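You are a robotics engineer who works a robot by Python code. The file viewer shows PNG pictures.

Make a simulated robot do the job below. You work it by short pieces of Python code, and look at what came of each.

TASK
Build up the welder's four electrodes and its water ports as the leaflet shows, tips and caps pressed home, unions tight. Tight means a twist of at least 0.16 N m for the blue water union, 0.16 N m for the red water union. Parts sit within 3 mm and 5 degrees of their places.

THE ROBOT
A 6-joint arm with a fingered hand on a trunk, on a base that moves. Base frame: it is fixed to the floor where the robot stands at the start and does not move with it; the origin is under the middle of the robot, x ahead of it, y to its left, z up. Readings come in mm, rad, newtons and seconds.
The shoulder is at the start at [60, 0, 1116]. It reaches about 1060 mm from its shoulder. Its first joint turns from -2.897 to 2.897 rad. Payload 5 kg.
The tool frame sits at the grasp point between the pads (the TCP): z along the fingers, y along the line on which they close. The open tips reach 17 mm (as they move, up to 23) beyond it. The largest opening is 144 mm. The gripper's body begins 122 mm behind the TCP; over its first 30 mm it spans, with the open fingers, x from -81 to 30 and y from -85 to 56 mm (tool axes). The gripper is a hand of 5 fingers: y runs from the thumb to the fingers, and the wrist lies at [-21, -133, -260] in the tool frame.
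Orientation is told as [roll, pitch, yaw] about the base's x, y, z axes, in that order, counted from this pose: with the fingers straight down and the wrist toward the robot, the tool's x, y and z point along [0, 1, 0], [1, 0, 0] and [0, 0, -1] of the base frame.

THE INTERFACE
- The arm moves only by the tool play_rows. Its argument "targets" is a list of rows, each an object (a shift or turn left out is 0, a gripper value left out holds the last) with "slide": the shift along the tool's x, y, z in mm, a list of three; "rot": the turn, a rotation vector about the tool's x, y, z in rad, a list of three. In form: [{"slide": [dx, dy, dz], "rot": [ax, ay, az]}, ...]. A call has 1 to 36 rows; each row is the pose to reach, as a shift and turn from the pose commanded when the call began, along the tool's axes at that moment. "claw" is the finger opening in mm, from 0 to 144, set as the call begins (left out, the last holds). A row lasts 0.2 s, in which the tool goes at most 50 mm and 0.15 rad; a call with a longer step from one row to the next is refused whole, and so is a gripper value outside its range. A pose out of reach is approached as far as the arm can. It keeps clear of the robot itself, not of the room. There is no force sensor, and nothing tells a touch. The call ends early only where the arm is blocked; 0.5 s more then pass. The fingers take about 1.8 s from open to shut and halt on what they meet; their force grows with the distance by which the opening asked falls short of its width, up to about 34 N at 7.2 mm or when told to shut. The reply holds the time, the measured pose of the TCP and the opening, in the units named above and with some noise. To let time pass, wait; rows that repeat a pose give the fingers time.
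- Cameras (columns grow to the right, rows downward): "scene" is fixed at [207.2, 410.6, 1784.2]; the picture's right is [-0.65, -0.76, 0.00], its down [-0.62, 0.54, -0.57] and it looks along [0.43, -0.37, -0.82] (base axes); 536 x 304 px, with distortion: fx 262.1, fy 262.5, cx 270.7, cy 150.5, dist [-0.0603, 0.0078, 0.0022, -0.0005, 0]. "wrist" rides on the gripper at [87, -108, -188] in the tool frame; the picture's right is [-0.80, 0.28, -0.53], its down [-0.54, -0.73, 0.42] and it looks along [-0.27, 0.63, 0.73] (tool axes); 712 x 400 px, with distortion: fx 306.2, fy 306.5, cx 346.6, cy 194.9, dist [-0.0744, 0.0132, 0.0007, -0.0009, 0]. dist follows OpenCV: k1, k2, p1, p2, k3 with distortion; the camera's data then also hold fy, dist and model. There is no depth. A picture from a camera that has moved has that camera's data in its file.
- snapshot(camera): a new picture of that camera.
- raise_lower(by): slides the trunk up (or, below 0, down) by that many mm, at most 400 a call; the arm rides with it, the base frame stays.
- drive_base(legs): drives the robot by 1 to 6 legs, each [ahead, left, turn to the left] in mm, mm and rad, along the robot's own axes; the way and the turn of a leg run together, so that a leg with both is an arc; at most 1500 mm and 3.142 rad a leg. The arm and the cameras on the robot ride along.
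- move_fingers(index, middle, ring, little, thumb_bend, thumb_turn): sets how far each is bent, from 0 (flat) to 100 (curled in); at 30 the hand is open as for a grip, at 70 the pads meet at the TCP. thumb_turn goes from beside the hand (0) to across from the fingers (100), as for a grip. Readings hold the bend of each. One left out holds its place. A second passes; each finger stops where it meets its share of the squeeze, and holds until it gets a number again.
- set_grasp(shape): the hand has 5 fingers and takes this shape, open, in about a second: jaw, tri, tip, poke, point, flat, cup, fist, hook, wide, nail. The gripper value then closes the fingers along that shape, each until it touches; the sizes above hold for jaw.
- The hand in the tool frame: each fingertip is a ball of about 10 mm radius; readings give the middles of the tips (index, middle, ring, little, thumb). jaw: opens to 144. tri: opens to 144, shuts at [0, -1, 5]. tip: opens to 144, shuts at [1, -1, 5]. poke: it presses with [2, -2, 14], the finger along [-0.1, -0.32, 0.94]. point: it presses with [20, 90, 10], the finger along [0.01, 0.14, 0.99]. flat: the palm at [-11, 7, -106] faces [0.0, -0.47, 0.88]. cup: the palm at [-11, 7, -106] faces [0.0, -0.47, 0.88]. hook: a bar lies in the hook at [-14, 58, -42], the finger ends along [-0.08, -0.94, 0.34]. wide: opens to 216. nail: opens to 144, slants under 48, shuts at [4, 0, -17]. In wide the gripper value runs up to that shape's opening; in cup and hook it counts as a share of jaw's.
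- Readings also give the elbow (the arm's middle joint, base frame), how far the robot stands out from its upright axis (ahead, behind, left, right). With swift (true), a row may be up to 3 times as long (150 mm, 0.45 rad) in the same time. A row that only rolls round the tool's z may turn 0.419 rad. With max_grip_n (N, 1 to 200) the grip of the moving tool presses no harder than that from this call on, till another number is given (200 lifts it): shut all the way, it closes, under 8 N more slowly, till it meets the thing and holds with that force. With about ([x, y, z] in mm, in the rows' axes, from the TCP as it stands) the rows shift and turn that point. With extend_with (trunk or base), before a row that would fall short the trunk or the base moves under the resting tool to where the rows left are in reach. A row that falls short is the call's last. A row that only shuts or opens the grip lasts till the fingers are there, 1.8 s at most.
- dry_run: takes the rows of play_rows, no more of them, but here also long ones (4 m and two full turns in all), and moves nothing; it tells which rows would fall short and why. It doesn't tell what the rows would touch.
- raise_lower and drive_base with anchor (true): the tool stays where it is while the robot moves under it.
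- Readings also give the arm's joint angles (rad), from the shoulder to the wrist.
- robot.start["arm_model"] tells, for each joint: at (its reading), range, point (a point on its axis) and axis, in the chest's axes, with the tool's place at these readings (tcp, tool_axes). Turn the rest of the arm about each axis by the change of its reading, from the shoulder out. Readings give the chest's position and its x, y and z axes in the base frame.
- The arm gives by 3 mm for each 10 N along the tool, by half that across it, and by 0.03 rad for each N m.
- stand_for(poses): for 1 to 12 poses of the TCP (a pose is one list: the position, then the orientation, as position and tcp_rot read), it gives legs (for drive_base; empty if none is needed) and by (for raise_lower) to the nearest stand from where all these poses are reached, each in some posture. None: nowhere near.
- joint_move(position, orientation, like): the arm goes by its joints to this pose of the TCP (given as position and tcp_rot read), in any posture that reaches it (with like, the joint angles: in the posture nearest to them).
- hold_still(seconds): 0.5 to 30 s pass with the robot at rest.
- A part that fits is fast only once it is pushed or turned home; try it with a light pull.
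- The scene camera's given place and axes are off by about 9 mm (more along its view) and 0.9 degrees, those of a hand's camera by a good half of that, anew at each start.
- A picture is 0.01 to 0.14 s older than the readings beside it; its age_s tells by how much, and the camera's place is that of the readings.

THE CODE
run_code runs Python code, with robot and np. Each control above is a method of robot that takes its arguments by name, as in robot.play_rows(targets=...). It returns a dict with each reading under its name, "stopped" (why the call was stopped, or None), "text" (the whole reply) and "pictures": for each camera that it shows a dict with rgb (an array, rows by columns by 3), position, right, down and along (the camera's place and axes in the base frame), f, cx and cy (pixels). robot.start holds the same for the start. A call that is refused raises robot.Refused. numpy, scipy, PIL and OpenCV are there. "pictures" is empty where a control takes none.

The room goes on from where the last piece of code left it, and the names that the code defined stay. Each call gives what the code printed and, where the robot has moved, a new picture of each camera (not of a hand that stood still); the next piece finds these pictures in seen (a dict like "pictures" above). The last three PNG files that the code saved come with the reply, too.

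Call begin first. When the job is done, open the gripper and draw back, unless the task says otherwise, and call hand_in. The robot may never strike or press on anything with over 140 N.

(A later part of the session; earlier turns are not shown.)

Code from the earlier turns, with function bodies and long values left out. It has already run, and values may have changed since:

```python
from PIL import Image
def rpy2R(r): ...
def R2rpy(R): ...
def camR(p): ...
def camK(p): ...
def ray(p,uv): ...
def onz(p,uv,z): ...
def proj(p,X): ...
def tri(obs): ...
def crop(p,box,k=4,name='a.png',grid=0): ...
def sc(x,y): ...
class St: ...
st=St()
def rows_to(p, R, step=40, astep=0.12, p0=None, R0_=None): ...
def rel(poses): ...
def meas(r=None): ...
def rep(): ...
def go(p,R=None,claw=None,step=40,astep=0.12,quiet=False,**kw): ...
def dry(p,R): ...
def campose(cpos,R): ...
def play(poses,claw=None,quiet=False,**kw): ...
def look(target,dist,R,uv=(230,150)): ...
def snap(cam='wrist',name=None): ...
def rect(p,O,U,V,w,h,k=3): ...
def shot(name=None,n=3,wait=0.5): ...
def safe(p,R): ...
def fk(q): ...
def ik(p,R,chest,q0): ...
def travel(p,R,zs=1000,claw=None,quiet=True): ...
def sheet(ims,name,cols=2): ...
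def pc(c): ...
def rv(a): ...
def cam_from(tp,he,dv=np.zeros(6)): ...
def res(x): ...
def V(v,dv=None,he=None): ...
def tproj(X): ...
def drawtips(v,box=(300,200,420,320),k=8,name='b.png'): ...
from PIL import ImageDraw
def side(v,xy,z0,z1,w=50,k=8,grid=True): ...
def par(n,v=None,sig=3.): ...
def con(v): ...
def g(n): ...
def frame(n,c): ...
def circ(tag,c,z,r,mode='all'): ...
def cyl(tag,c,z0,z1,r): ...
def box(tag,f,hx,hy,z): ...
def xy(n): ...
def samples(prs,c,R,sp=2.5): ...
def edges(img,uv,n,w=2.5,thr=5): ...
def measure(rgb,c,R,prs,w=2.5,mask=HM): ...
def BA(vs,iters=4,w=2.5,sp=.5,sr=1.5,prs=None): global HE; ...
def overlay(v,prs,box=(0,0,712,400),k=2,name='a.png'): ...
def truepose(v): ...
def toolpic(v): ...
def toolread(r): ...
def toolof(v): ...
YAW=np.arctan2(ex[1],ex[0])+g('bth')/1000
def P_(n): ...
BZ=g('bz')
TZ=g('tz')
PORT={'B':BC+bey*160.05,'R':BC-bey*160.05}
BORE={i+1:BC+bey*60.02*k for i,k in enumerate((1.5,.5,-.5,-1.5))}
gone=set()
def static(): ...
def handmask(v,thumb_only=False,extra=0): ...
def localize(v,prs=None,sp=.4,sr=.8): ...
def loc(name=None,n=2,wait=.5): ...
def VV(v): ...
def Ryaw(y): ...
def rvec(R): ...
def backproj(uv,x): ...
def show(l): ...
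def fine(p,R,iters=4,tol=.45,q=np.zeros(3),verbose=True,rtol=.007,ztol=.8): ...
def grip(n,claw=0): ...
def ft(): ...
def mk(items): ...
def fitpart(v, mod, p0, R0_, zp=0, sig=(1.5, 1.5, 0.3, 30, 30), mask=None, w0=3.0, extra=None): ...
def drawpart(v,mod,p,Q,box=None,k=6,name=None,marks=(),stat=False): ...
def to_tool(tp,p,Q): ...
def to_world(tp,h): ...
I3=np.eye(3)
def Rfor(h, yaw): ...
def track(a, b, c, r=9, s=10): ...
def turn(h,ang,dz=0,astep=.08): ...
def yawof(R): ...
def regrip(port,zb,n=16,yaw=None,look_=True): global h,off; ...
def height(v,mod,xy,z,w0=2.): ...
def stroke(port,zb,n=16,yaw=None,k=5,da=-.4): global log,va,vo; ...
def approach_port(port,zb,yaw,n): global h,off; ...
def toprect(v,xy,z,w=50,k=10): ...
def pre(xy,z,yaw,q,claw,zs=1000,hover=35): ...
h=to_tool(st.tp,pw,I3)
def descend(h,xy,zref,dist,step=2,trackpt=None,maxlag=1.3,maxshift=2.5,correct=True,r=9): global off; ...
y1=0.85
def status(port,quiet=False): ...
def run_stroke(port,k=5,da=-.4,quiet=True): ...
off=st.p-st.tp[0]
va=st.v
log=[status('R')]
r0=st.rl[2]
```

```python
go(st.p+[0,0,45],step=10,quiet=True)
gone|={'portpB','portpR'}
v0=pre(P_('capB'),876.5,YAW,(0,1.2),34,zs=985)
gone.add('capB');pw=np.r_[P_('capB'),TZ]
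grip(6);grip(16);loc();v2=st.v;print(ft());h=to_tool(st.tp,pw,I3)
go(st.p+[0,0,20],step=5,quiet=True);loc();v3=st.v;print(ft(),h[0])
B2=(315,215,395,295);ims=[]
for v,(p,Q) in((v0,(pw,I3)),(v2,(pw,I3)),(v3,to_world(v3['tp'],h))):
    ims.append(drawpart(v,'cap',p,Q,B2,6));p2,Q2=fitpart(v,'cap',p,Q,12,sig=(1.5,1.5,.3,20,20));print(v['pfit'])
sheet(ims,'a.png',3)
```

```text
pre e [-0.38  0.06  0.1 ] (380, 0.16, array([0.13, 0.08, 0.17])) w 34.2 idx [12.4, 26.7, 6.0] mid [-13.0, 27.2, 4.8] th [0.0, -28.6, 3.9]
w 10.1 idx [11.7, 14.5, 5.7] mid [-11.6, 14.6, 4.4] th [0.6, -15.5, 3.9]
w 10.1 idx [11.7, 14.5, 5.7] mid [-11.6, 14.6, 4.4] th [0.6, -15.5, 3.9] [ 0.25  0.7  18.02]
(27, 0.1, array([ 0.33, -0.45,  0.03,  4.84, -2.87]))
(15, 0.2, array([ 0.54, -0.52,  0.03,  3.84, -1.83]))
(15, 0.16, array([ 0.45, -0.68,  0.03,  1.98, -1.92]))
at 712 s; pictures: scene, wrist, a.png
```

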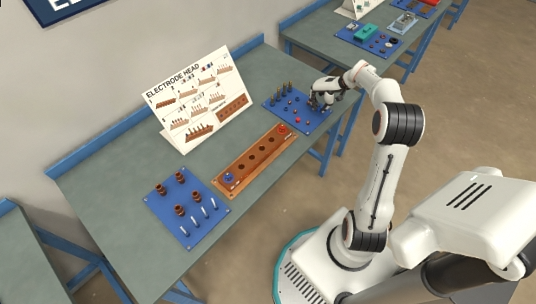

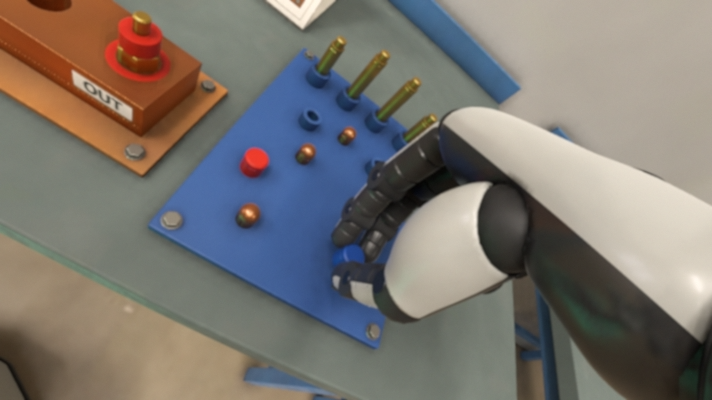

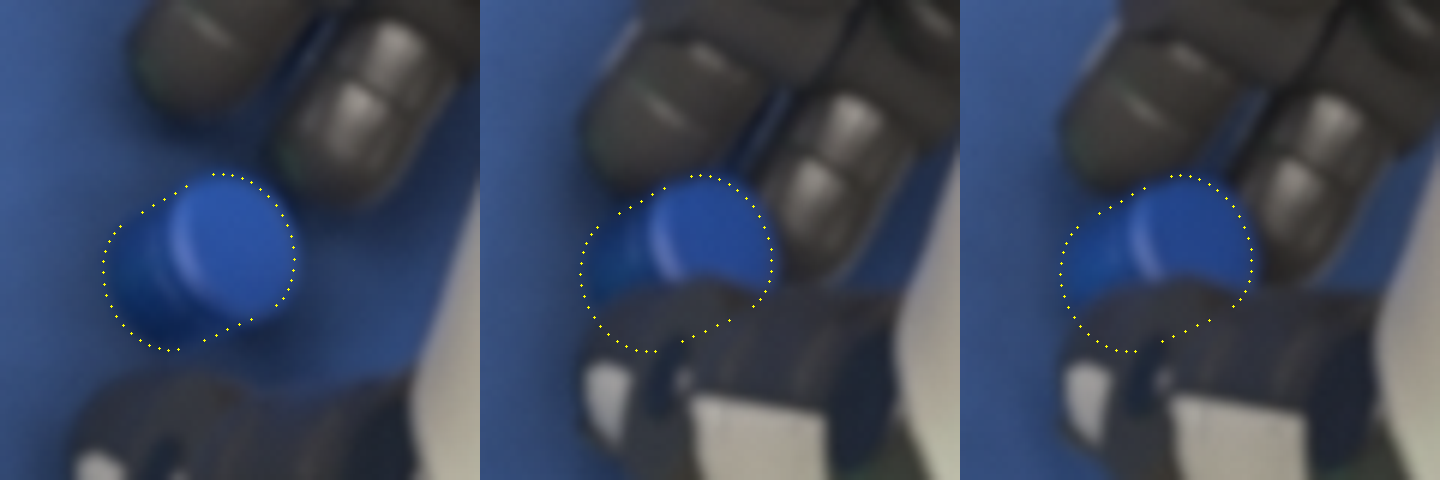

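```python
def rehold(v0,v3,mod,pw,h,zp,sig=(1.5,1.5,.3,20,20),mask0=None):
    # in-hand pose corrected by how the fit changed from the standing part to the held one
    pa,Qa=fitpart(v0,mod,pw,I3,zp,sig,mask=handmask(v3,True));b0=to_tool(v0['tp'],pa,Qa);t0=to_tool(v0['tp'],pw,I3)
    pb,Qb=fitpart(v3,mod,*to_world(v3['tp'],h),zp,sig);b1=to_tool(v3['tp'],pb,Qb)
    dR=b1[1]@b0[1].T;hn=(t0[0]+b1[0]-b0[0],dR@t0[1]);hn[0][2]=h[0][2];print('rehold',h[0],'->',hn[0],'tilt',hn[1][:,2]*1000,v3['pfit'][:2]);return hn
hh=rehold(v0,v3,'cap',pw,h,12);h=(hh[0],h[1])
ZC=BZ-14+40.3
def hover(h,xy,z,yaw,zs=1000,up=10,tol=.4):
    R=Rfor(h,yaw);tgt=np.r_[xy,z];pt=tgt-R@h[0];t=dry(pt,R);assert t.startswith('every'),t
    travel(pt+[0,0,up],R,zs=zs);fine(tgt+[0,0,up*.6],R,q=h[0],iters=1,verbose=False,tol=.8,ztol=3);e=fine(tgt,R,q=h[0],verbose=False,tol=tol,iters=5);print('hover e',e,st.v['fit']);return st.v
vh=hover(h,PORT['B'],ZC+14,0.5)
p,Q=fitpart(vh,'cap',*to_world(vh['tp'],h),12,sig=(1.5,1.5,.3,20,20));print(vh['pfit'])
log=descend(h,PORT['B'],ZC,20,2,(352,252),r=7)
sheet([np.array(crop(v,(305,215,385,295),6,None,10)) for v in(log[0],log[len(log)//2],log[-1])],'a.png',3)
```

```text
rehold [ 0.25  0.7  18.02] -> [-0.04  0.78 18.02] tilt [   -1.29     0.16 -1000.  ] (15, 0.16)
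hover e [-0.02 -0.02 -0.  ] (505, 0.15, array([0.08, 0.09, 0.13]))
(15, 0.19, array([ 0.42, -0.12,  0.01,  3.73, -1.83]))
 bottom [-0.1  -0.09 12.4 ] lag [-0.11 -0.13  0.4 ] shift (array([0., 0.]), 1.0) w 8.3
 bottom [-0.3  -0.12 10.81] lag [-0.3  -0.14  0.8 ] shift (array([ 0.25, -0.5 ]), 0.98) w 9.3
 bottom [0.13 0.47 9.76] lag [0.14 0.44 1.76] shift (array([ 0.5, -0.5]), 0.98) w 9.2
at 723 s; pictures: scene, wrist, a.png
```

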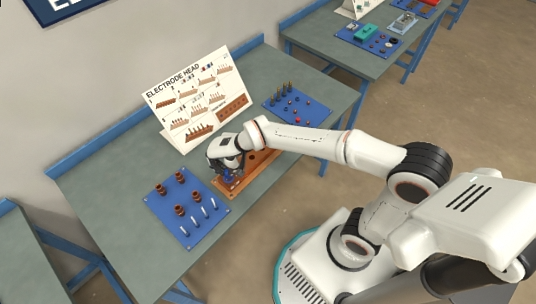

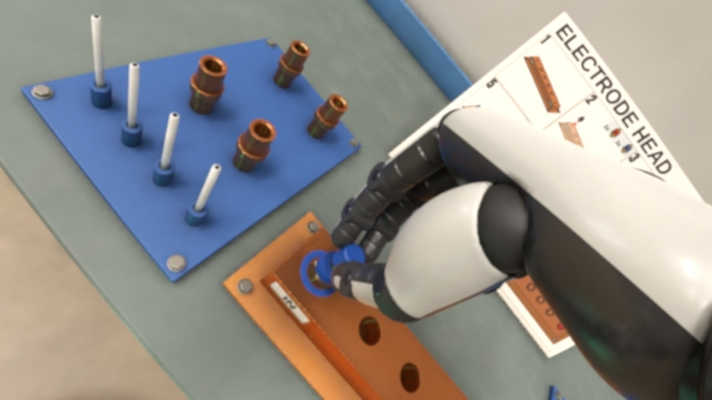

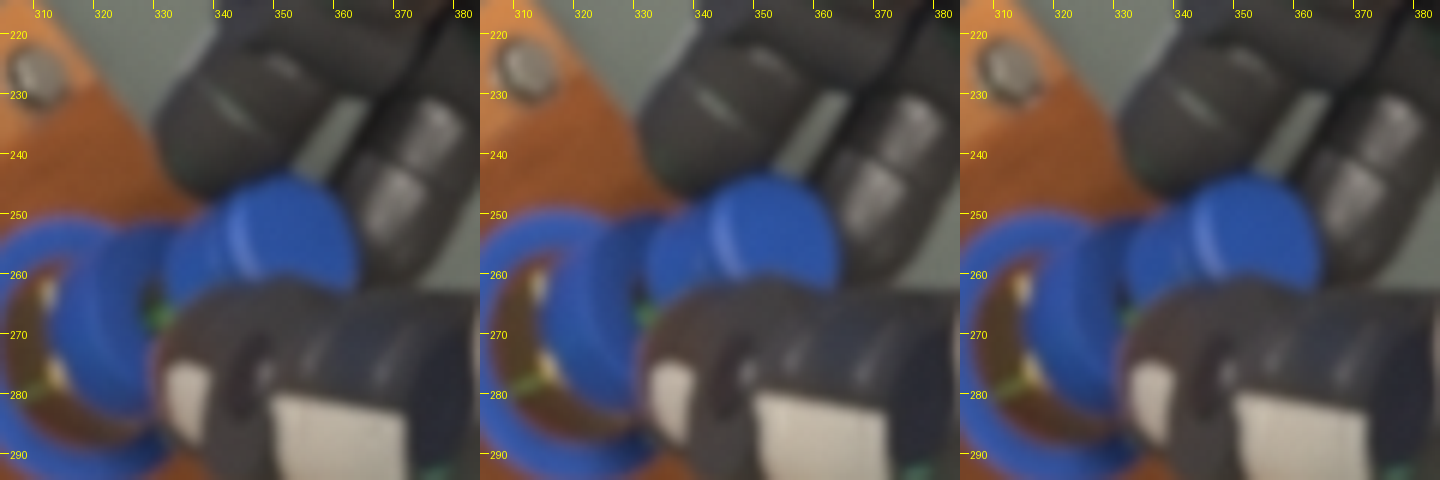

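```python
def push(h,xy,zref,dist,step=1.5,trackpt=None,maxlag=4,maxshift=3,vref=None,r=7):
    vref=vref or st.v;log=[st.v];d=0
    while d<dist-1e-6:
        s_=min(step,dist-d);d+=s_;go(st.p+[0,0,-s_],quiet=True,step=2.5);loc();b=to_world(st.tp,h)[0];lag=st.tp[0]-(st.p-off);log.append(st.v)
        sh=track(vref,st.v,trackpt,r) if trackpt is not None else (np.zeros(2),0)
        print(' bottom',b-np.r_[xy,zref],'lag',lag,'shift',sh,'w',st.last['width'])
        if lag[2]>maxlag or np.linalg.norm(sh[0])>maxshift: break
    return log
log=push(h,PORT['B'],ZC,14,1.5,(352,252),maxlag=4,vref=vh)
sheet([np.array(crop(v,(305,215,385,295),6,None,10)) for v in(log[0],log[len(log)//2],log[-1])],'a.png',3)
```

```text
bottom [0.37 0.11 9.13] lag [0.37 0.06 2.63] shift (array([ 1. , -0.5]), 0.98) w 9.2
 bottom [0.18 0.23 5.52] lag [0.21 0.19 0.52] shift (array([ 0.75, -0.25]), 0.98) w 9.2
 bottom [0.37 0.3  5.08] lag [0.39 0.28 1.58] shift (array([ 1.25, -0.25]), 0.97) w 9.2
 bottom [ 0.77 -0.05  3.54] lag [ 0.8  -0.09  1.54] shift (array([ 0.5 , -0.25]), 0.98) w 9.4
 bottom [0.66 0.08 1.57] lag [0.66 0.05 1.07] shift (array([ 0.5 , -0.25]), 0.98) w 9.7
 bottom [ 0.37 -0.15  0.57] lag [ 0.39 -0.19  1.56] shift (array([ 0.75, -0.25]), 0.98) w 9.6
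 bottom [ 0.29  0.11 -0.83] lag [0.29 0.08 1.67] shift (array([0.5, 0. ]), 0.98) w 9.5
 bottom [ 0.38  0.18 -1.23] lag [0.35 0.15 2.77] shift (array([0.75, 0.  ]), 0.98) w 9.6
 bottom [ 0.24  0.11 -1.49] lag [0.18 0.07 4.01] shift (array([ 1.  , -0.25]), 0.98) w 9.6
at 732 s; pictures: scene, wrist, a.png
```

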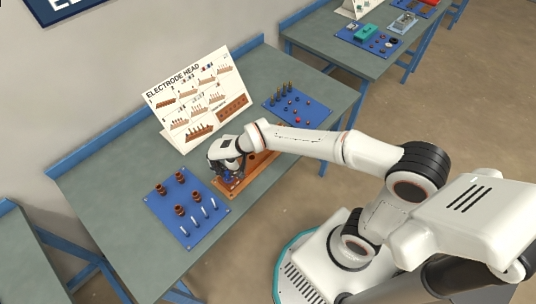

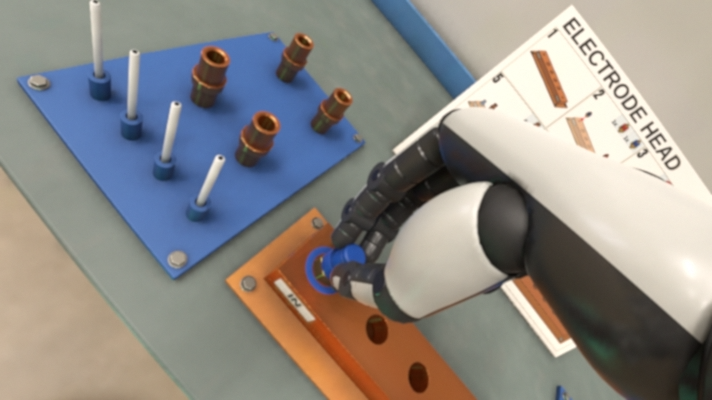

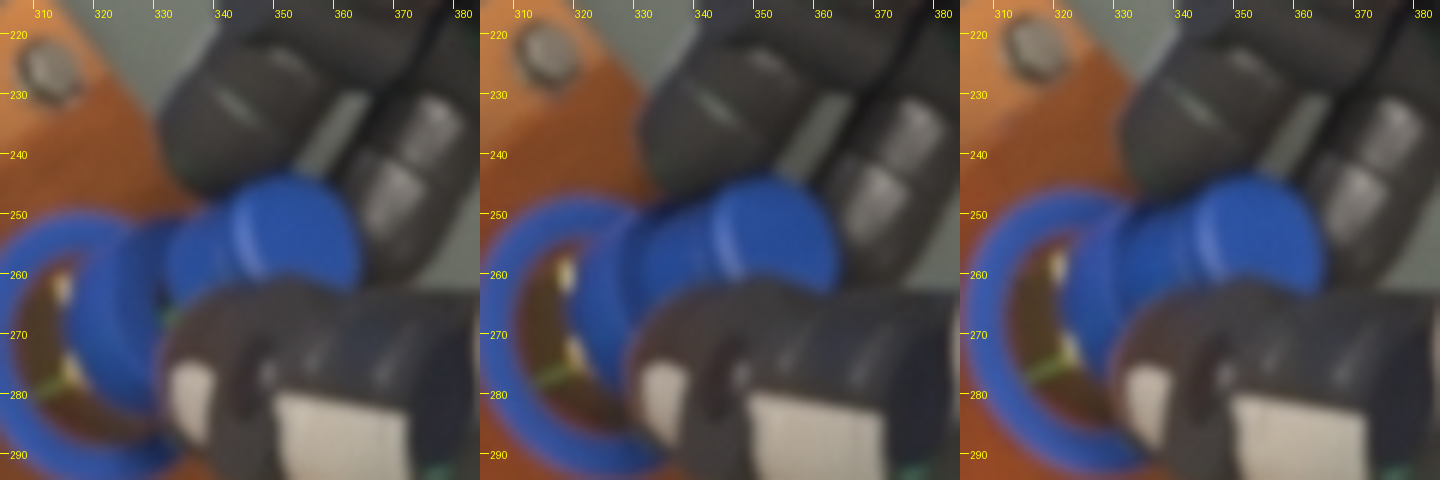

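```python
grip(26)
log=push(h,PORT['B'],ZC,6,2,(352,252),maxlag=7.5,vref=vh)
def rel_move(dz,h,xy,zref,tp_,vref):
    go(st.p+[0,0,dz],quiet=True,step=3);loc();b=to_world(st.tp,h)[0];lag=st.tp[0]-(st.p-off);print(' mv',round(dz,1),'bottom',b-np.r_[xy,zref],'lag',lag,'shift',track(vref,st.v,tp_,7));return lag
lag=st.tp[0]-(st.p-off)
lag=rel_move(lag[2],h,PORT['B'],ZC,(352,252),vh)
lag=rel_move(lag[2]+2,h,PORT['B'],ZC,(352,252),vh)
lag=rel_move(-6,h,PORT['B'],ZC,(352,252),vh)
lag=rel_move(lag[2]-.5,h,PORT['B'],ZC,(352,252),vh)
play([(st.p,st.R)],claw=34,quiet=True);loc();print(height(st.v,'cap',PORT['B'],ZC),ZC-BZ)
drawpart(st.v,'cap',np.r_[PORT['B'],ZC],I3,(305,215,385,295),9,'a.png');
```

```text
bottom [ 0.08  0.2  -2.02] lag [0.01 0.14 5.47] shift (array([ 1.5 , -0.75]), 0.98) w 8.5
 bottom [ 0.26  0.35 -2.42] lag [0.18 0.27 7.08] shift (array([ 1.5 , -0.75]), 0.98) w 8.5
 bottom [ 0.71  0.51 -2.78] lag [0.61 0.41 8.71] shift (array([ 1.75, -0.5 ]), 0.97) w 7.9
 mv 8.7 bottom [ 0.36  0.16 -1.42] lag [0.35 0.13 1.37] shift (array([ 0.75, -0.25]), 0.97)
 mv 3.4 bottom [ 0.06 -0.07 -0.57] lag [ 0.09 -0.1  -1.16] shift (array([ 0.5 , -0.25]), 0.97)
 mv -6 bottom [ 0.25  0.04 -1.7 ] lag [ 0.2  -0.04  3.71] shift (array([ 1.25, -0.5 ]), 0.97)
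 mv 3.2 bottom [ 0.14  0.14 -1.14] lag [0.13 0.1  1.06] shift (array([ 0.75, -0.25]), 0.97)
(np.float64(26.26), (21, 0.19)) 26.299999999999955
at 742 s; pictures: scene, wrist, a.png
```

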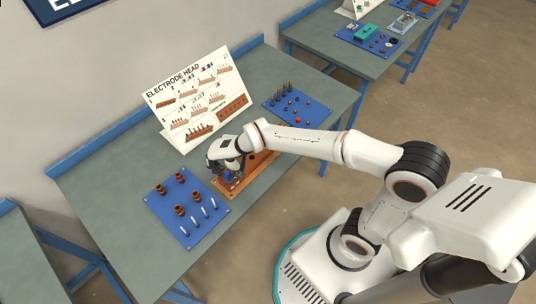

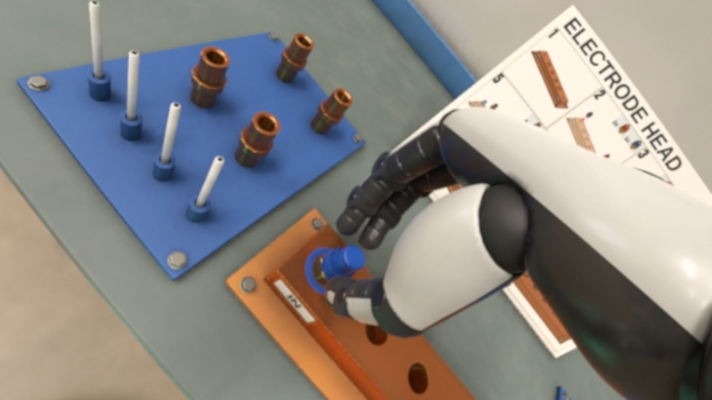

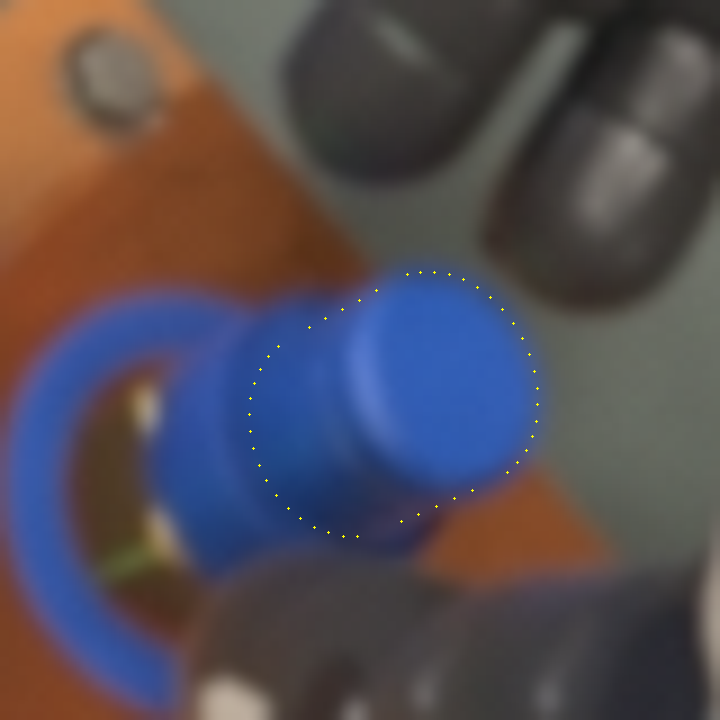

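```python
def pick(name,mod,z,yaw,q,claw,zp,force=16,lift=20,zs=1000,hov=35,soft=6,box=B2,k=6,sig=(1.5,1.5,.3,20,20)):
    global v0,v2,v3,h,pw
    v0=pre(P_(name),z,yaw,q,claw,zs=zs,hover=hov);gone.add(name);pw=np.r_[P_(name),TZ]
    grip(soft);grip(force);loc();v2=st.v;print(ft());h=to_tool(st.tp,pw,I3)
    go(st.p+[0,0,lift],step=5,quiet=True);loc();v3=st.v;print(ft())
    hh=rehold(v0,v3,mod,pw,h,zp,sig)
    sheet([drawpart(v,mod,p,Q,box,k) for v,(p,Q) in((v0,(pw,I3)),(v2,(pw,I3)),(v3,to_world(v3['tp'],hh)))],'a.png',3)
    return hh
go(st.p+[0,0,35],step=10,quiet=True)
hh=pick('capR','cap',876.5,YAW,(0,1.0),33,12,zs=990);h=(hh[0],h[1])
```

```text
pre e [ 0.18 -0.41  0.72] (279, 0.17, array([0.12, 0.06, 0.13])) w 33.5 idx [12.4, 26.9, 5.6] mid [-11.8, 27.3, 5.3] th [-0.6, -26.7, 3.7]
w 9.5 idx [10.9, 11.7, 6.0] mid [-11.7, 12.8, 4.9] th [-0.7, -17.8, 4.6]
w 8.8 idx [10.9, 11.7, 6.0] mid [-12.9, 12.9, 5.6] th [-0.7, -17.8, 4.6]
rehold [-0.45  1.15 17.06] -> [-0.08  0.08 17.06] tilt [  -9.27   -2.66 -999.95] (17, 0.22)
at 756 s; pictures: scene, wrist, a.png
```

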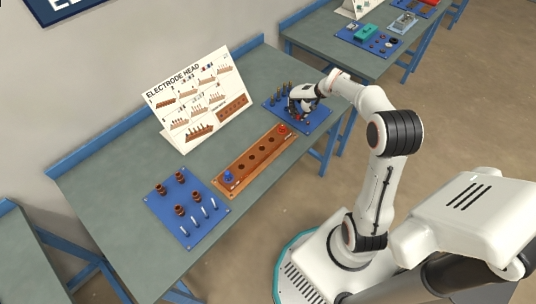

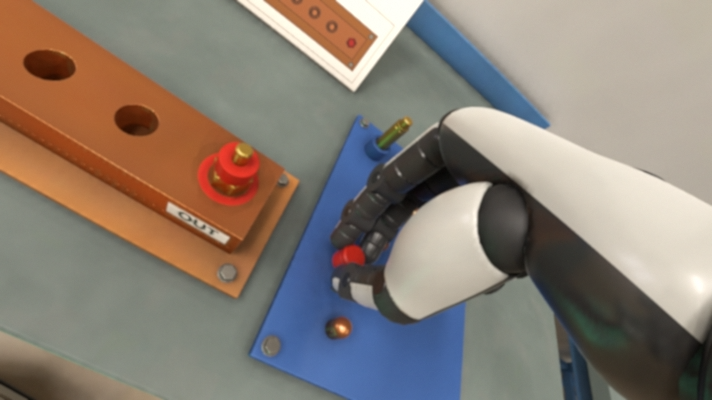

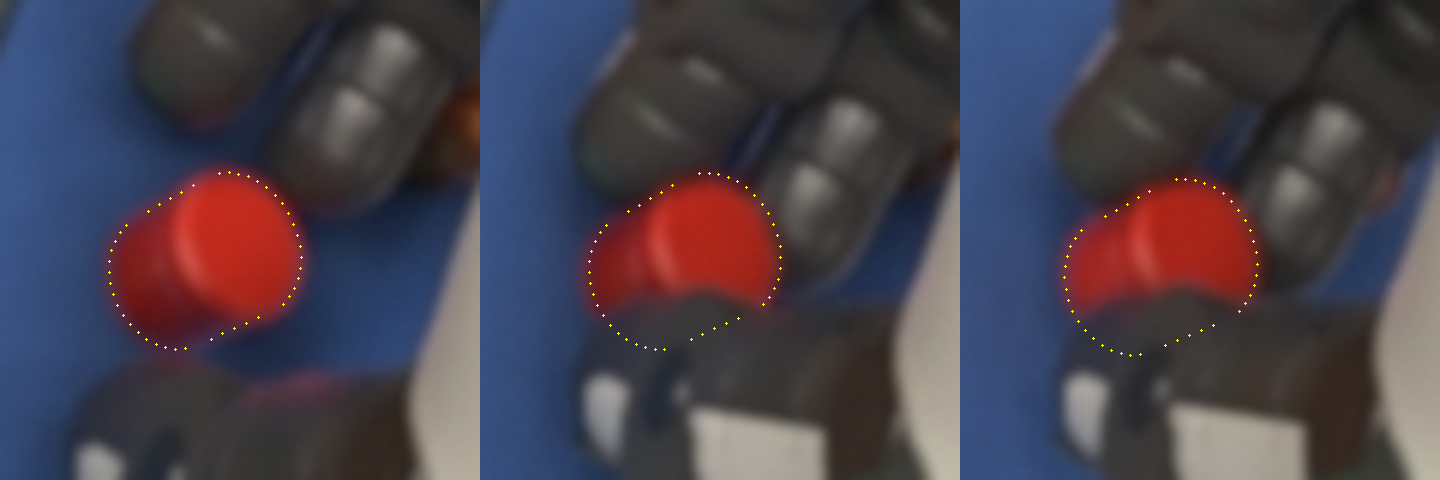

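```python
vh=hover(h,PORT['R'],ZC+14,0.4,zs=975)
p,Q=fitpart(vh,'cap',*to_world(vh['tp'],h),12,sig=(1.5,1.5,.3,20,20));print(vh['pfit'])
off=st.p-st.tp[0]
log=push(h,PORT['R'],ZC,20,1.5,(352,252),maxlag=4,vref=vh)
sheet([np.array(crop(v,(305,215,385,295),6,None,10)) for v in(log[0],log[len(log)//2],log[-1])],'a.png',3)
```

```text
hover e [-0.18 -0.33 -0.65] (472, 0.18, array([0.09, 0.1 , 0.12]))
(17, 0.17, array([0.07, 0.15, 0.03, 5.84, 1.55]))
 bottom [ 0.18  0.08 13.16] lag [ 0.01 -0.25  0.01] shift (array([0., 0.]), 1.0) w 8.5
 bottom [-0.49 -0.06 12.35] lag [-0.66 -0.39  0.7 ] shift (array([0., 0.]), 1.0) w 8.5
 bottom [ 0.19 -0.15 10.69] lag [ 0.01 -0.48  0.54] shift (array([0., 0.]), 0.99) w 7.8
 bottom [ 0.18 -0.34  8.83] lag [ 0.01 -0.67  0.18] shift (array([0.25, 0.  ]), 0.99) w 7.8
 bottom [-0.52 -0.08  7.41] lag [-0.7  -0.41  0.26] shift (array([ 0.  , -0.25]), 0.99) w 7.8
 bottom [0.07 0.19 5.95] lag [-0.1  -0.14  0.3 ] shift (array([0., 0.]), 0.98) w 7.8
 bottom [-0.07  0.47  4.45] lag [-0.26  0.15  0.3 ] shift (array([0.25, 0.  ]), 0.99) w 8.5
 bottom [-0.11  0.57  2.85] lag [-0.28  0.25  0.2 ] shift (array([0.25, 0.  ]), 0.99) w 8.4
 bottom [0.29 0.29 1.35] lag [ 0.12 -0.04  0.2 ] shift (array([0.5 , 0.25]), 0.99) w 8.5
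 bottom [ 0.1   0.4  -0.03] lag [-0.07  0.08  0.32] shift (array([0.25, 0.25]), 0.98) w 8.0
 bottom [-0.13 -0.07 -0.32] lag [-0.3  -0.39  1.53] shift (array([0.5, 0. ]), 0.99) w 8.0
 bottom [ 0.1  -0.05 -0.81] lag [-0.08 -0.38  2.54] shift (array([ 0.5 , -0.25]), 0.99) w 8.0
 bottom [ 0.09 -0.   -1.09] lag [-0.12 -0.32  3.76] shift (array([ 0.75, -0.25]), 0.99) w 8.0
 bottom [ 0.08  0.01 -1.07] lag [-0.13 -0.31  4.28] shift (array([ 0.75, -0.25]), 0.99) w 8.0
at 776 s; pictures: scene, wrist, a.png
```

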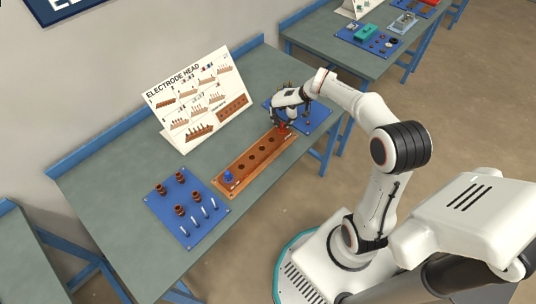

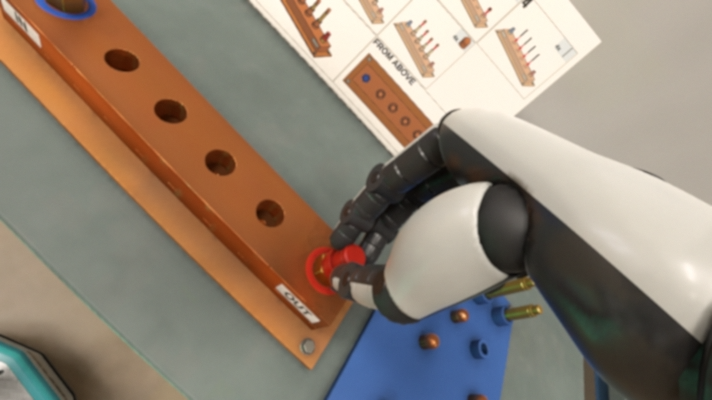

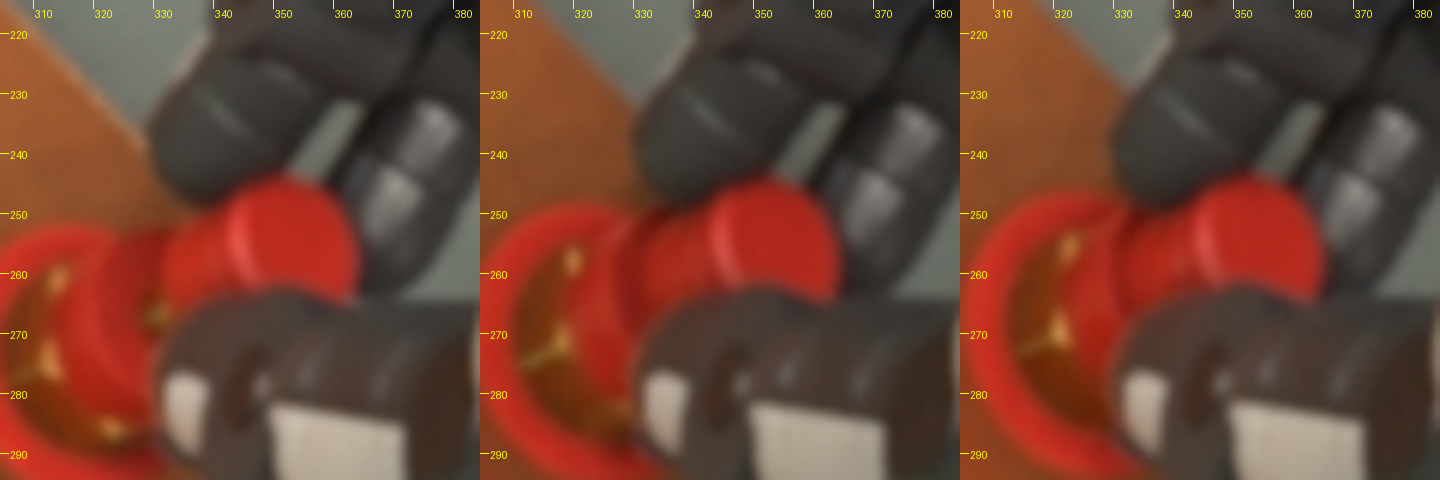

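```python
grip(26)
log=push(h,PORT['R'],ZC,6,2,(352,252),maxlag=7.8,vref=vh)
lag=st.tp[0]-(st.p-off)
lag=rel_move(lag[2],h,PORT['R'],ZC,(352,252),vh)
for i in range(3): lag=rel_move(1.3,h,PORT['R'],ZC,(352,252),vh)
```

```text
bottom [-0.49 -0.3  -1.96] lag [-0.74 -0.64  5.39] shift (array([ 1.75, -1.25]), 0.98) w 8.6
 bottom [-0.3  -0.33 -2.27] lag [-0.55 -0.69  7.08] shift (array([ 1.75, -1.25]), 0.98) w 8.8
 bottom [-0.18 -0.25 -2.62] lag [-0.46 -0.59  8.73] shift (array([ 2.  , -1.25]), 0.98) w 8.9
 mv 8.7 bottom [-0.19 -0.57 -1.65] lag [-0.38 -0.85  0.97] shift (array([ 1.  , -1.25]), 0.98)
 mv 1.3 bottom [-0.19 -0.55 -1.66] lag [-0.37 -0.83 -0.34] shift (array([ 1.  , -1.25]), 0.98)
 mv 1.3 bottom [-0.34 -0.59 -1.4 ] lag [-0.51 -0.89 -1.37] shift (array([ 0.75, -1.25]), 0.98)
 mv 1.3 bottom [-0.44 -0.67 -1.34] lag [-0.61 -0.97 -2.62] shift (array([ 1.  , -1.25]), 0.98)
at 784 s; pictures: scene, wrist
```

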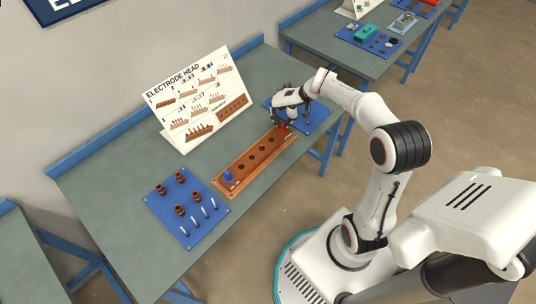

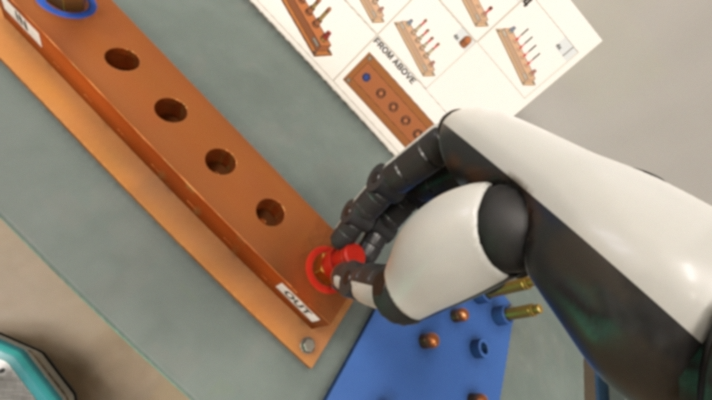

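```python
lag=rel_move(-7,h,PORT['R'],ZC,(352,252),vh);lag=rel_move(lag[2]-.3,h,PORT['R'],ZC,(352,252),vh)
play([(st.p,st.R)],claw=34,quiet=True);loc();print(height(st.v,'cap',PORT['R'],ZC),ZC-BZ)
go(st.p+[0,0,35],step=10,quiet=True)
v0=pre(PORT['B'],ZC+17.7,.5,(0,.5),34,zs=975,hover=25);h=to_tool(st.tp,np.r_[PORT['B'],ZC],I3);off=st.p-st.tp[0]
grip(7);grip(24);loc();vh=st.v
for i in range(2): lag=rel_move(1.4,h,PORT['B'],ZC,(352,252),vh)
lag=rel_move(-8,h,PORT['B'],ZC,(352,252),vh);lag=rel_move(lag[2]-.3,h,PORT['B'],ZC,(352,252),vh)
play([(st.p,st.R)],claw=34,quiet=True);loc();print(height(st.v,'cap',PORT['B'],ZC),ZC-BZ)
go(st.p+[0,0,40],step=10,quiet=True)
```

```text
mv -7 bottom [ 0.19 -0.44 -2.04] lag [-0.06 -0.76  3.68] shift (array([ 1., -1.]), 0.98)
 mv 3.4 bottom [-0.03 -0.45 -1.85] lag [-0.26 -0.76  0.48] shift (array([ 1.  , -1.25]), 0.98)
(np.float64(26.49), (18, 0.32)) 26.299999999999955
pre e [-0.5  -0.02 -0.13] (502, 0.21, array([0.09, 0.09, 0.14])) w 34.9 idx [11.7, 26.8, 6.0] mid [-12.2, 26.6, 4.7] th [-0.5, -28.6, 3.9]
 mv 1.4 bottom [-0.84 -0.47 -0.18] lag [-0.86 -0.47 -1.58] shift (array([ 0. , -0.5]), 0.99)
 mv 1.4 bottom [-0.76 -0.42  2.79] lag [-0.77 -0.43 -0.01] shift (array([ 0.25, -0.75]), 0.99)
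 mv -8 bottom [-0.64 -0.58 -1.42] lag [-0.7  -0.61  3.78] shift (array([ 0.5, -1. ]), 0.99)
 mv 3.5 bottom [-1.43 -0.29 -0.82] lag [-1.46 -0.29  0.9 ] shift (array([ 0.5, -1. ]), 0.99)
(np.float64(26.11), (22, 0.36)) 26.299999999999955
at 810 s; pictures: scene, wrist
```

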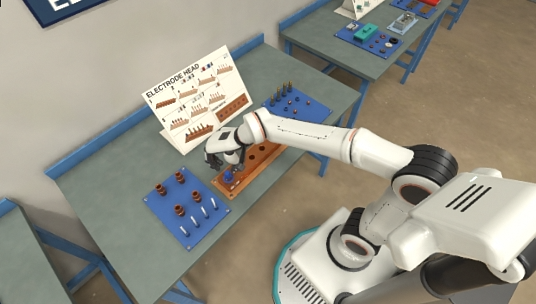

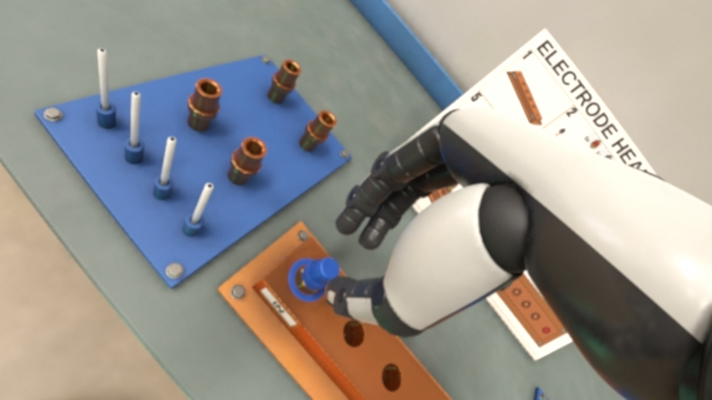

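```python
v0=pre(PORT['B'],ZC+17.7,.5,(0,.3),34,zs=975,hover=15);h=to_tool(st.tp,np.r_[PORT['B'],ZC],I3);off=st.p-st.tp[0]
grip(7);grip(26);loc();vh=st.v;print(st.tp[0]-(st.p-off))
log=push(h,PORT['B'],ZC,12,2,(352,252),maxlag=8,vref=vh)
lag=st.tp[0]-(st.p-off);lag=rel_move(lag[2],h,PORT['B'],ZC,(352,252),vh)
lag=rel_move(lag[2]+1.1,h,PORT['B'],ZC,(352,252),vh)
lag=rel_move(-8,h,PORT['B'],ZC,(352,252),vh);lag=rel_move(lag[2]-.5,h,PORT['B'],ZC,(352,252),vh)
play([(st.p,st.R)],claw=34,quiet=True);loc();print(height(st.v,'cap',PORT['B'],ZC),ZC-BZ)
go(st.p+[0,0,40],step=10,quiet=True)
```

```text
pre e [-0.33  0.02 -0.02] (507, 0.2, array([0.08, 0.09, 0.13])) w 34.5 idx [13.2, 27.1, 6.5] mid [-12.3, 27.1, 5.3] th [-0.1, -28.1, 4.4]
[-0.19 -0.02 -0.24]
 bottom [-0.25  0.51 -0.82] lag [-0.28  0.5   1.18] shift (array([0.75, 0.  ]), 0.99) w 6.2
 bottom [-0.16  0.23 -1.29] lag [-0.18  0.24  2.71] shift (array([ 1.  , -0.25]), 0.99) w 6.1
 bottom [-0.04  0.26 -1.69] lag [-0.08  0.25  4.31] shift (array([ 1. , -0.5]), 0.99) w 6.2
 bottom [-0.05  0.95 -2.62] lag [-0.11  0.91  5.38] shift (array([ 2.  , -0.25]), 0.99) w 6.3
 bottom [ 0.29  0.87 -2.99] lag [0.19 0.81 7.01] shift (array([ 2.  , -0.25]), 0.99) w 6.9
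 bottom [ 0.24  0.4  -3.84] lag [0.15 0.31 8.16] shift (array([ 2.5 , -0.75]), 0.98) w 6.7
 mv 8.2 bottom [-0.32  0.67 -3.07] lag [-0.33  0.62  0.77] shift (array([ 2.5, -0.5]), 0.99)
 mv 1.9 bottom [-0.21  0.84 -2.91] lag [-0.18  0.8  -0.94] shift (array([ 2.5 , -0.25]), 0.98)
 mv -8 bottom [ 0.41  0.74 -3.63] lag [0.3  0.7  6.34] shift (array([ 2.5, -0.5]), 0.99)
 mv 5.8 bottom [ 0.57 -0.   -3.09] lag [ 0.51 -0.01  1.04] shift (array([ 1.5 , -0.75]), 0.99)
(np.float64(26.23), (21, 0.32)) 26.299999999999955
at 832 s; pictures: scene, wrist
```

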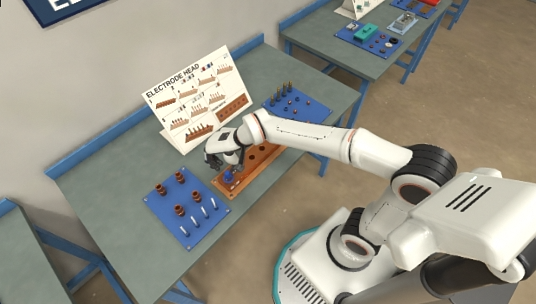

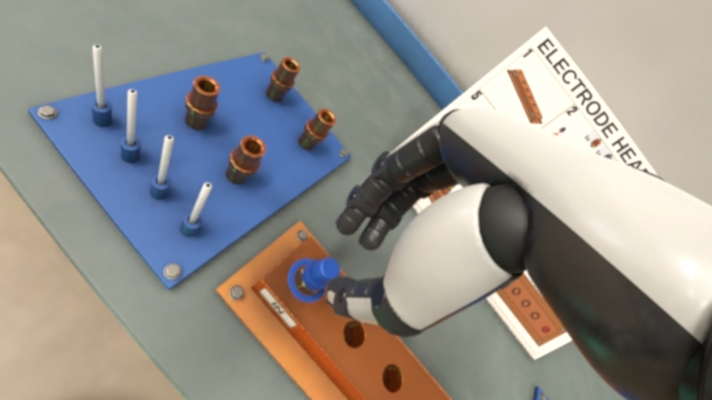

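```python
ims=[]
for vname,b in(('B3',1),('B3',2),('B8',1),('B6',2)):
    for z in(862,866,870):
        im=Image.fromarray(rect(V(vname),np.r_[BORE[b],z]+np.array([-15,15,0]),np.array([0,-1.,0]),np.array([1.,0,0]),30,30,10));d=ImageDraw.Draw(im);d.ellipse([115,115,185,185],outline=(0,255,0));d.text((3,3),f'{vname} b{b} z{z}');ims.append(np.array(im))
sheet(ims,'a.png',3)
```

```text
at 832 s; pictures: a.png
```

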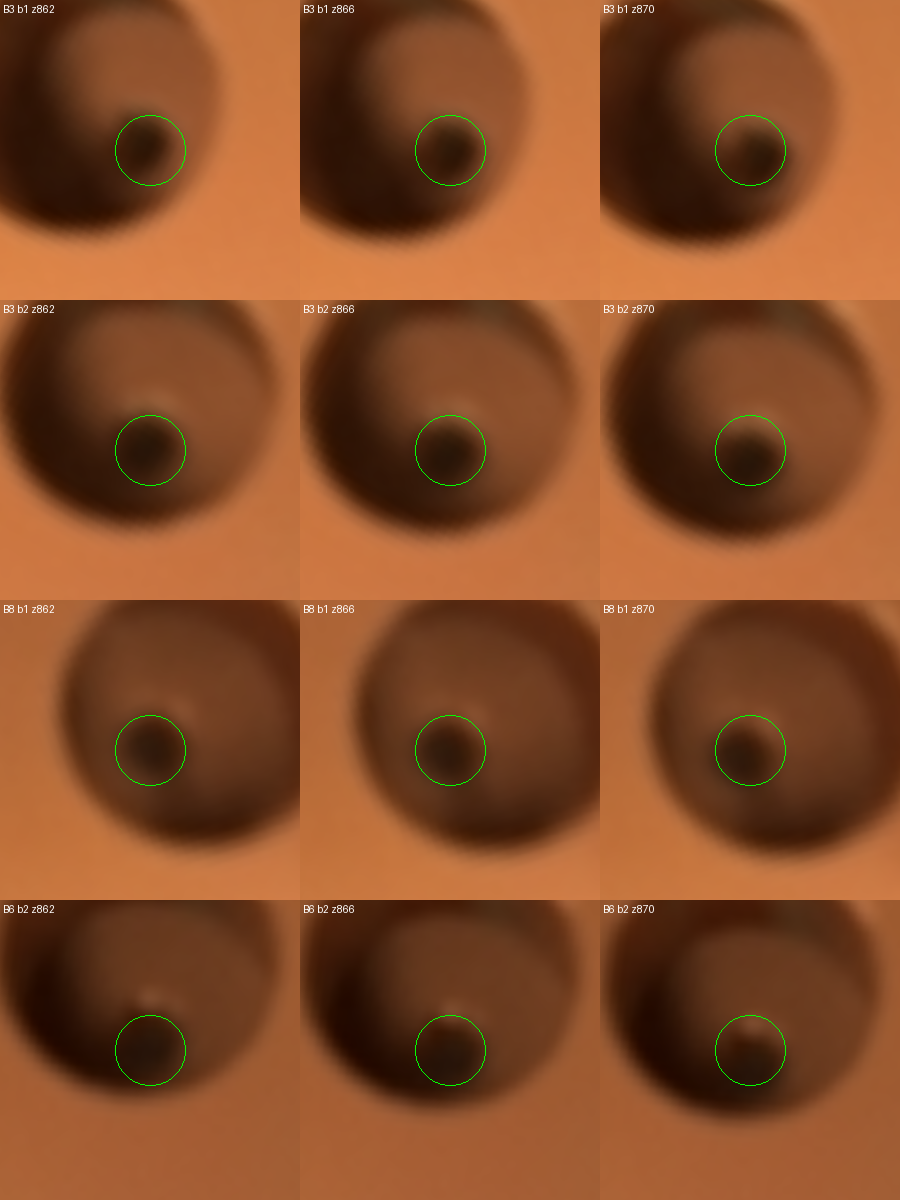

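```python
go([st.p[0],st.p[1],1000],quiet=True);r=robot.set_grasp(shape='tip');go(st.p,claw=26,quiet=True)
B3_=(290,215,390,315)
hh=pick('u4','tube',938,0.5,(0.5,-.7),24,74,force=8,lift=32,zs=1000,hov=30,soft=5,box=B3_,k=5,sig=(1.,1.,.3,60,60))
print(v0['pfit'],v3['pfit'])
```

```text
pre e [0.3  0.26 0.18] (375, 0.17, array([0.13, 0.08, 0.16])) w 23.0 idx [0.9, 21.9, 6.3] mid [-11.6, -5.1, -66.3] th [0.0, -24.2, 3.9]
w 0.0 idx [2.2, 8.5, 5.8] mid [-12.6, -4.1, -83.8] th [0.7, -12.9, 4.0]
w 0.0 idx [2.2, 8.5, 5.8] mid [-12.8, -2.8, -83.6] th [1.3, -12.8, 4.5]
rehold [ 0.73 -0.45 78.99] -> [-0.71 -0.31 78.99] tilt [  14.31  -12.92 -999.81] (21, 0.07)
(21, 0.15, array([ 0.23,  0.  ,  0.02, -0.67, 16.38])) (21, 0.07, array([-0.41, -0.57, -0.02, -9.24, -3.04]))
at 847 s; pictures: scene, wrist, a.png
```

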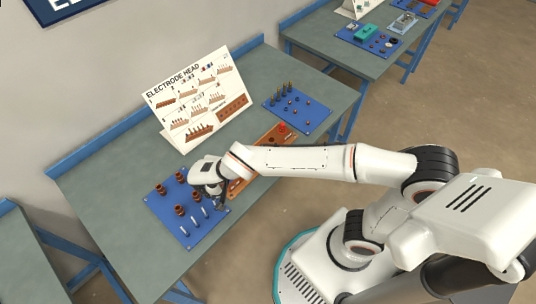

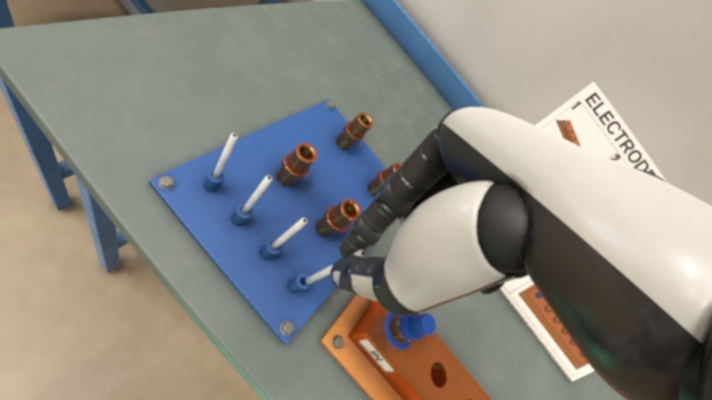

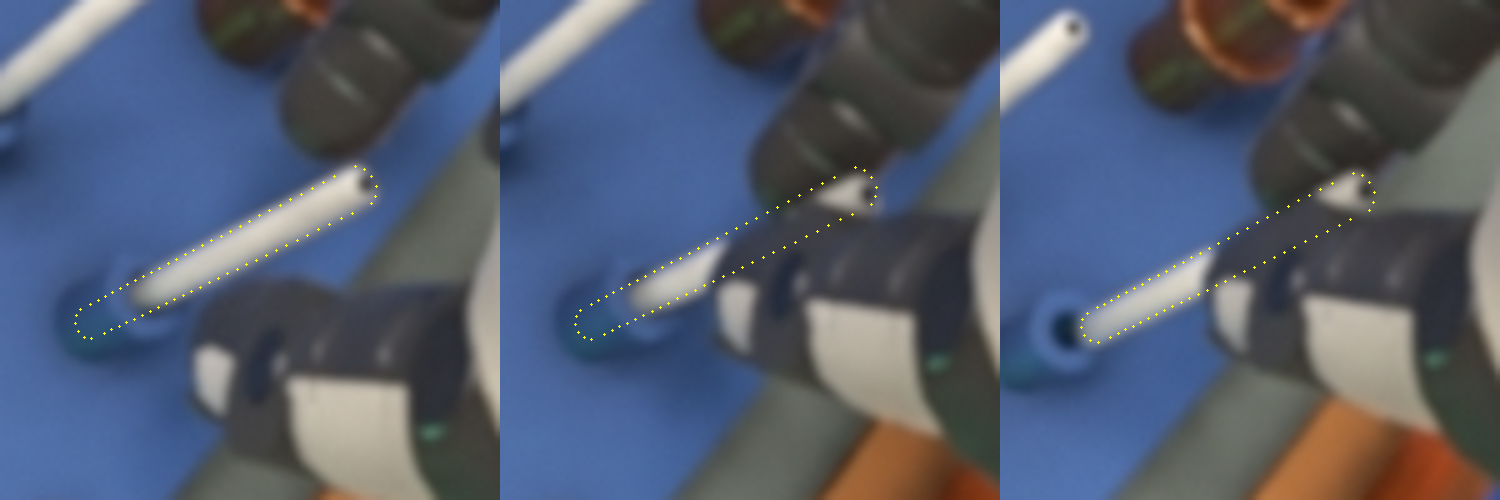

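```python
def refit(v,mod,h,zp,sig):
    p,Q=fitpart(v,mod,*to_world(v['tp'],h),zp,sig);hn=to_tool(v['tp'],p,Q);print('refit',hn[0],'tilt',hn[1][:2,2]*1000,v['pfit']);return hn
SIGT=(.8,.8,.2,40,40)
h=refit(v3,'tube',h,74,SIGT)
go(st.p+[0,0,70],step=15,quiet=True)
vh=hover(h,BORE[4],BZ+3,.5,zs=1045)
h=refit(vh,'tube',h,74,SIGT)
print(fine(np.r_[BORE[4],BZ-8],Rfor(h,.5),q=h[0],verbose=False));vh=st.v
h=refit(vh,'tube',h,74,SIGT)
drawpart(vh,'tube',*to_world(vh['tp'],h),B3_,10,'a.png',stat=True);
```

```text
refit [-0.3  -1.21 79.01] tilt [9.08 0.89] (22, 0.08, array([ -0.53,  -0.49,  -0.02, -10.57,  -4.78]))
hover e [0.04 0.09 0.03] (614, 0.16, array([0.09, 0.1 , 0.12]))
refit [-4.97 -1.31 78.82] tilt [74.21 -0.55] (20, 0.16, array([ -0.26,   0.03,  -0.01, -56.51, -32.54]))
[-0.46 -0.18  0.31]
refit [-4.32 -2.48 78.89] tilt [66.27  6.93] (21, 0.29, array([-0.57, -0.23, -0.02,  3.39, 10.39]))
at 861 s; pictures: scene, wrist, a.png
```

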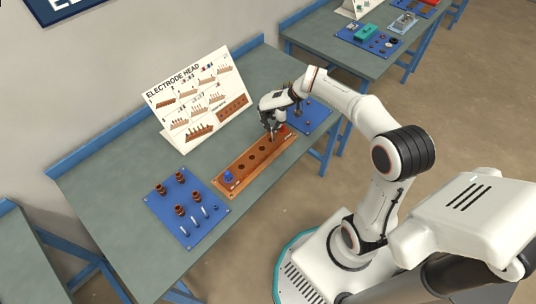

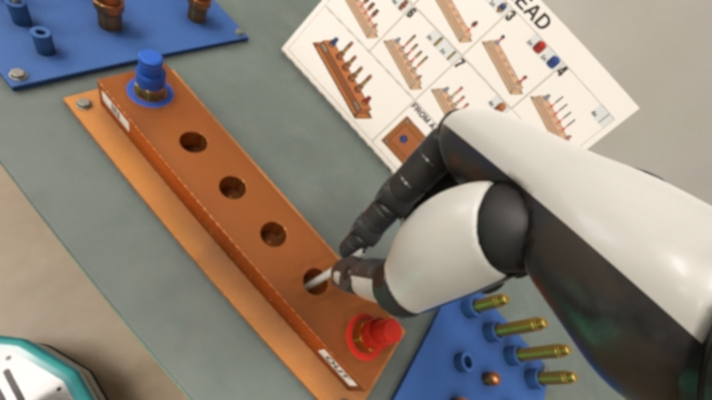

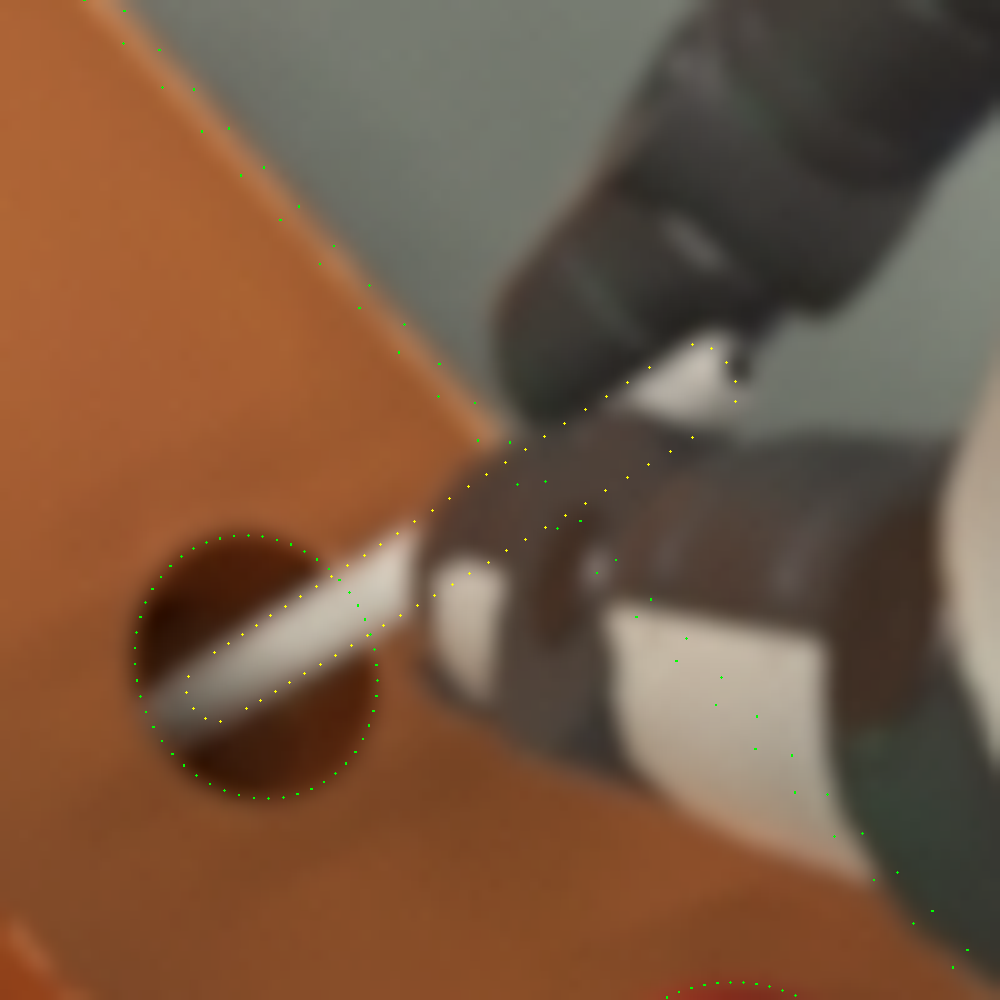

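```python
go(st.p+[0,0,22],step=5,quiet=True);loc();va=st.v;print(R2rpy(st.tp[1]),ft())
robot.hold_still(seconds=3);loc();vb=st.v
sheet([np.array(crop(v,(285,225,385,305),7,None,10)) for v in(v3,vh,va,vb)],'a.png',2)
```

```text
[ 0.07 -0.    0.5 ] w 0.1 idx [2.7, 7.8, 6.0] mid [-12.8, -2.8, -83.6] th [1.3, -13.0, 4.2]
at 866 s; pictures: scene, wrist, a.png
```

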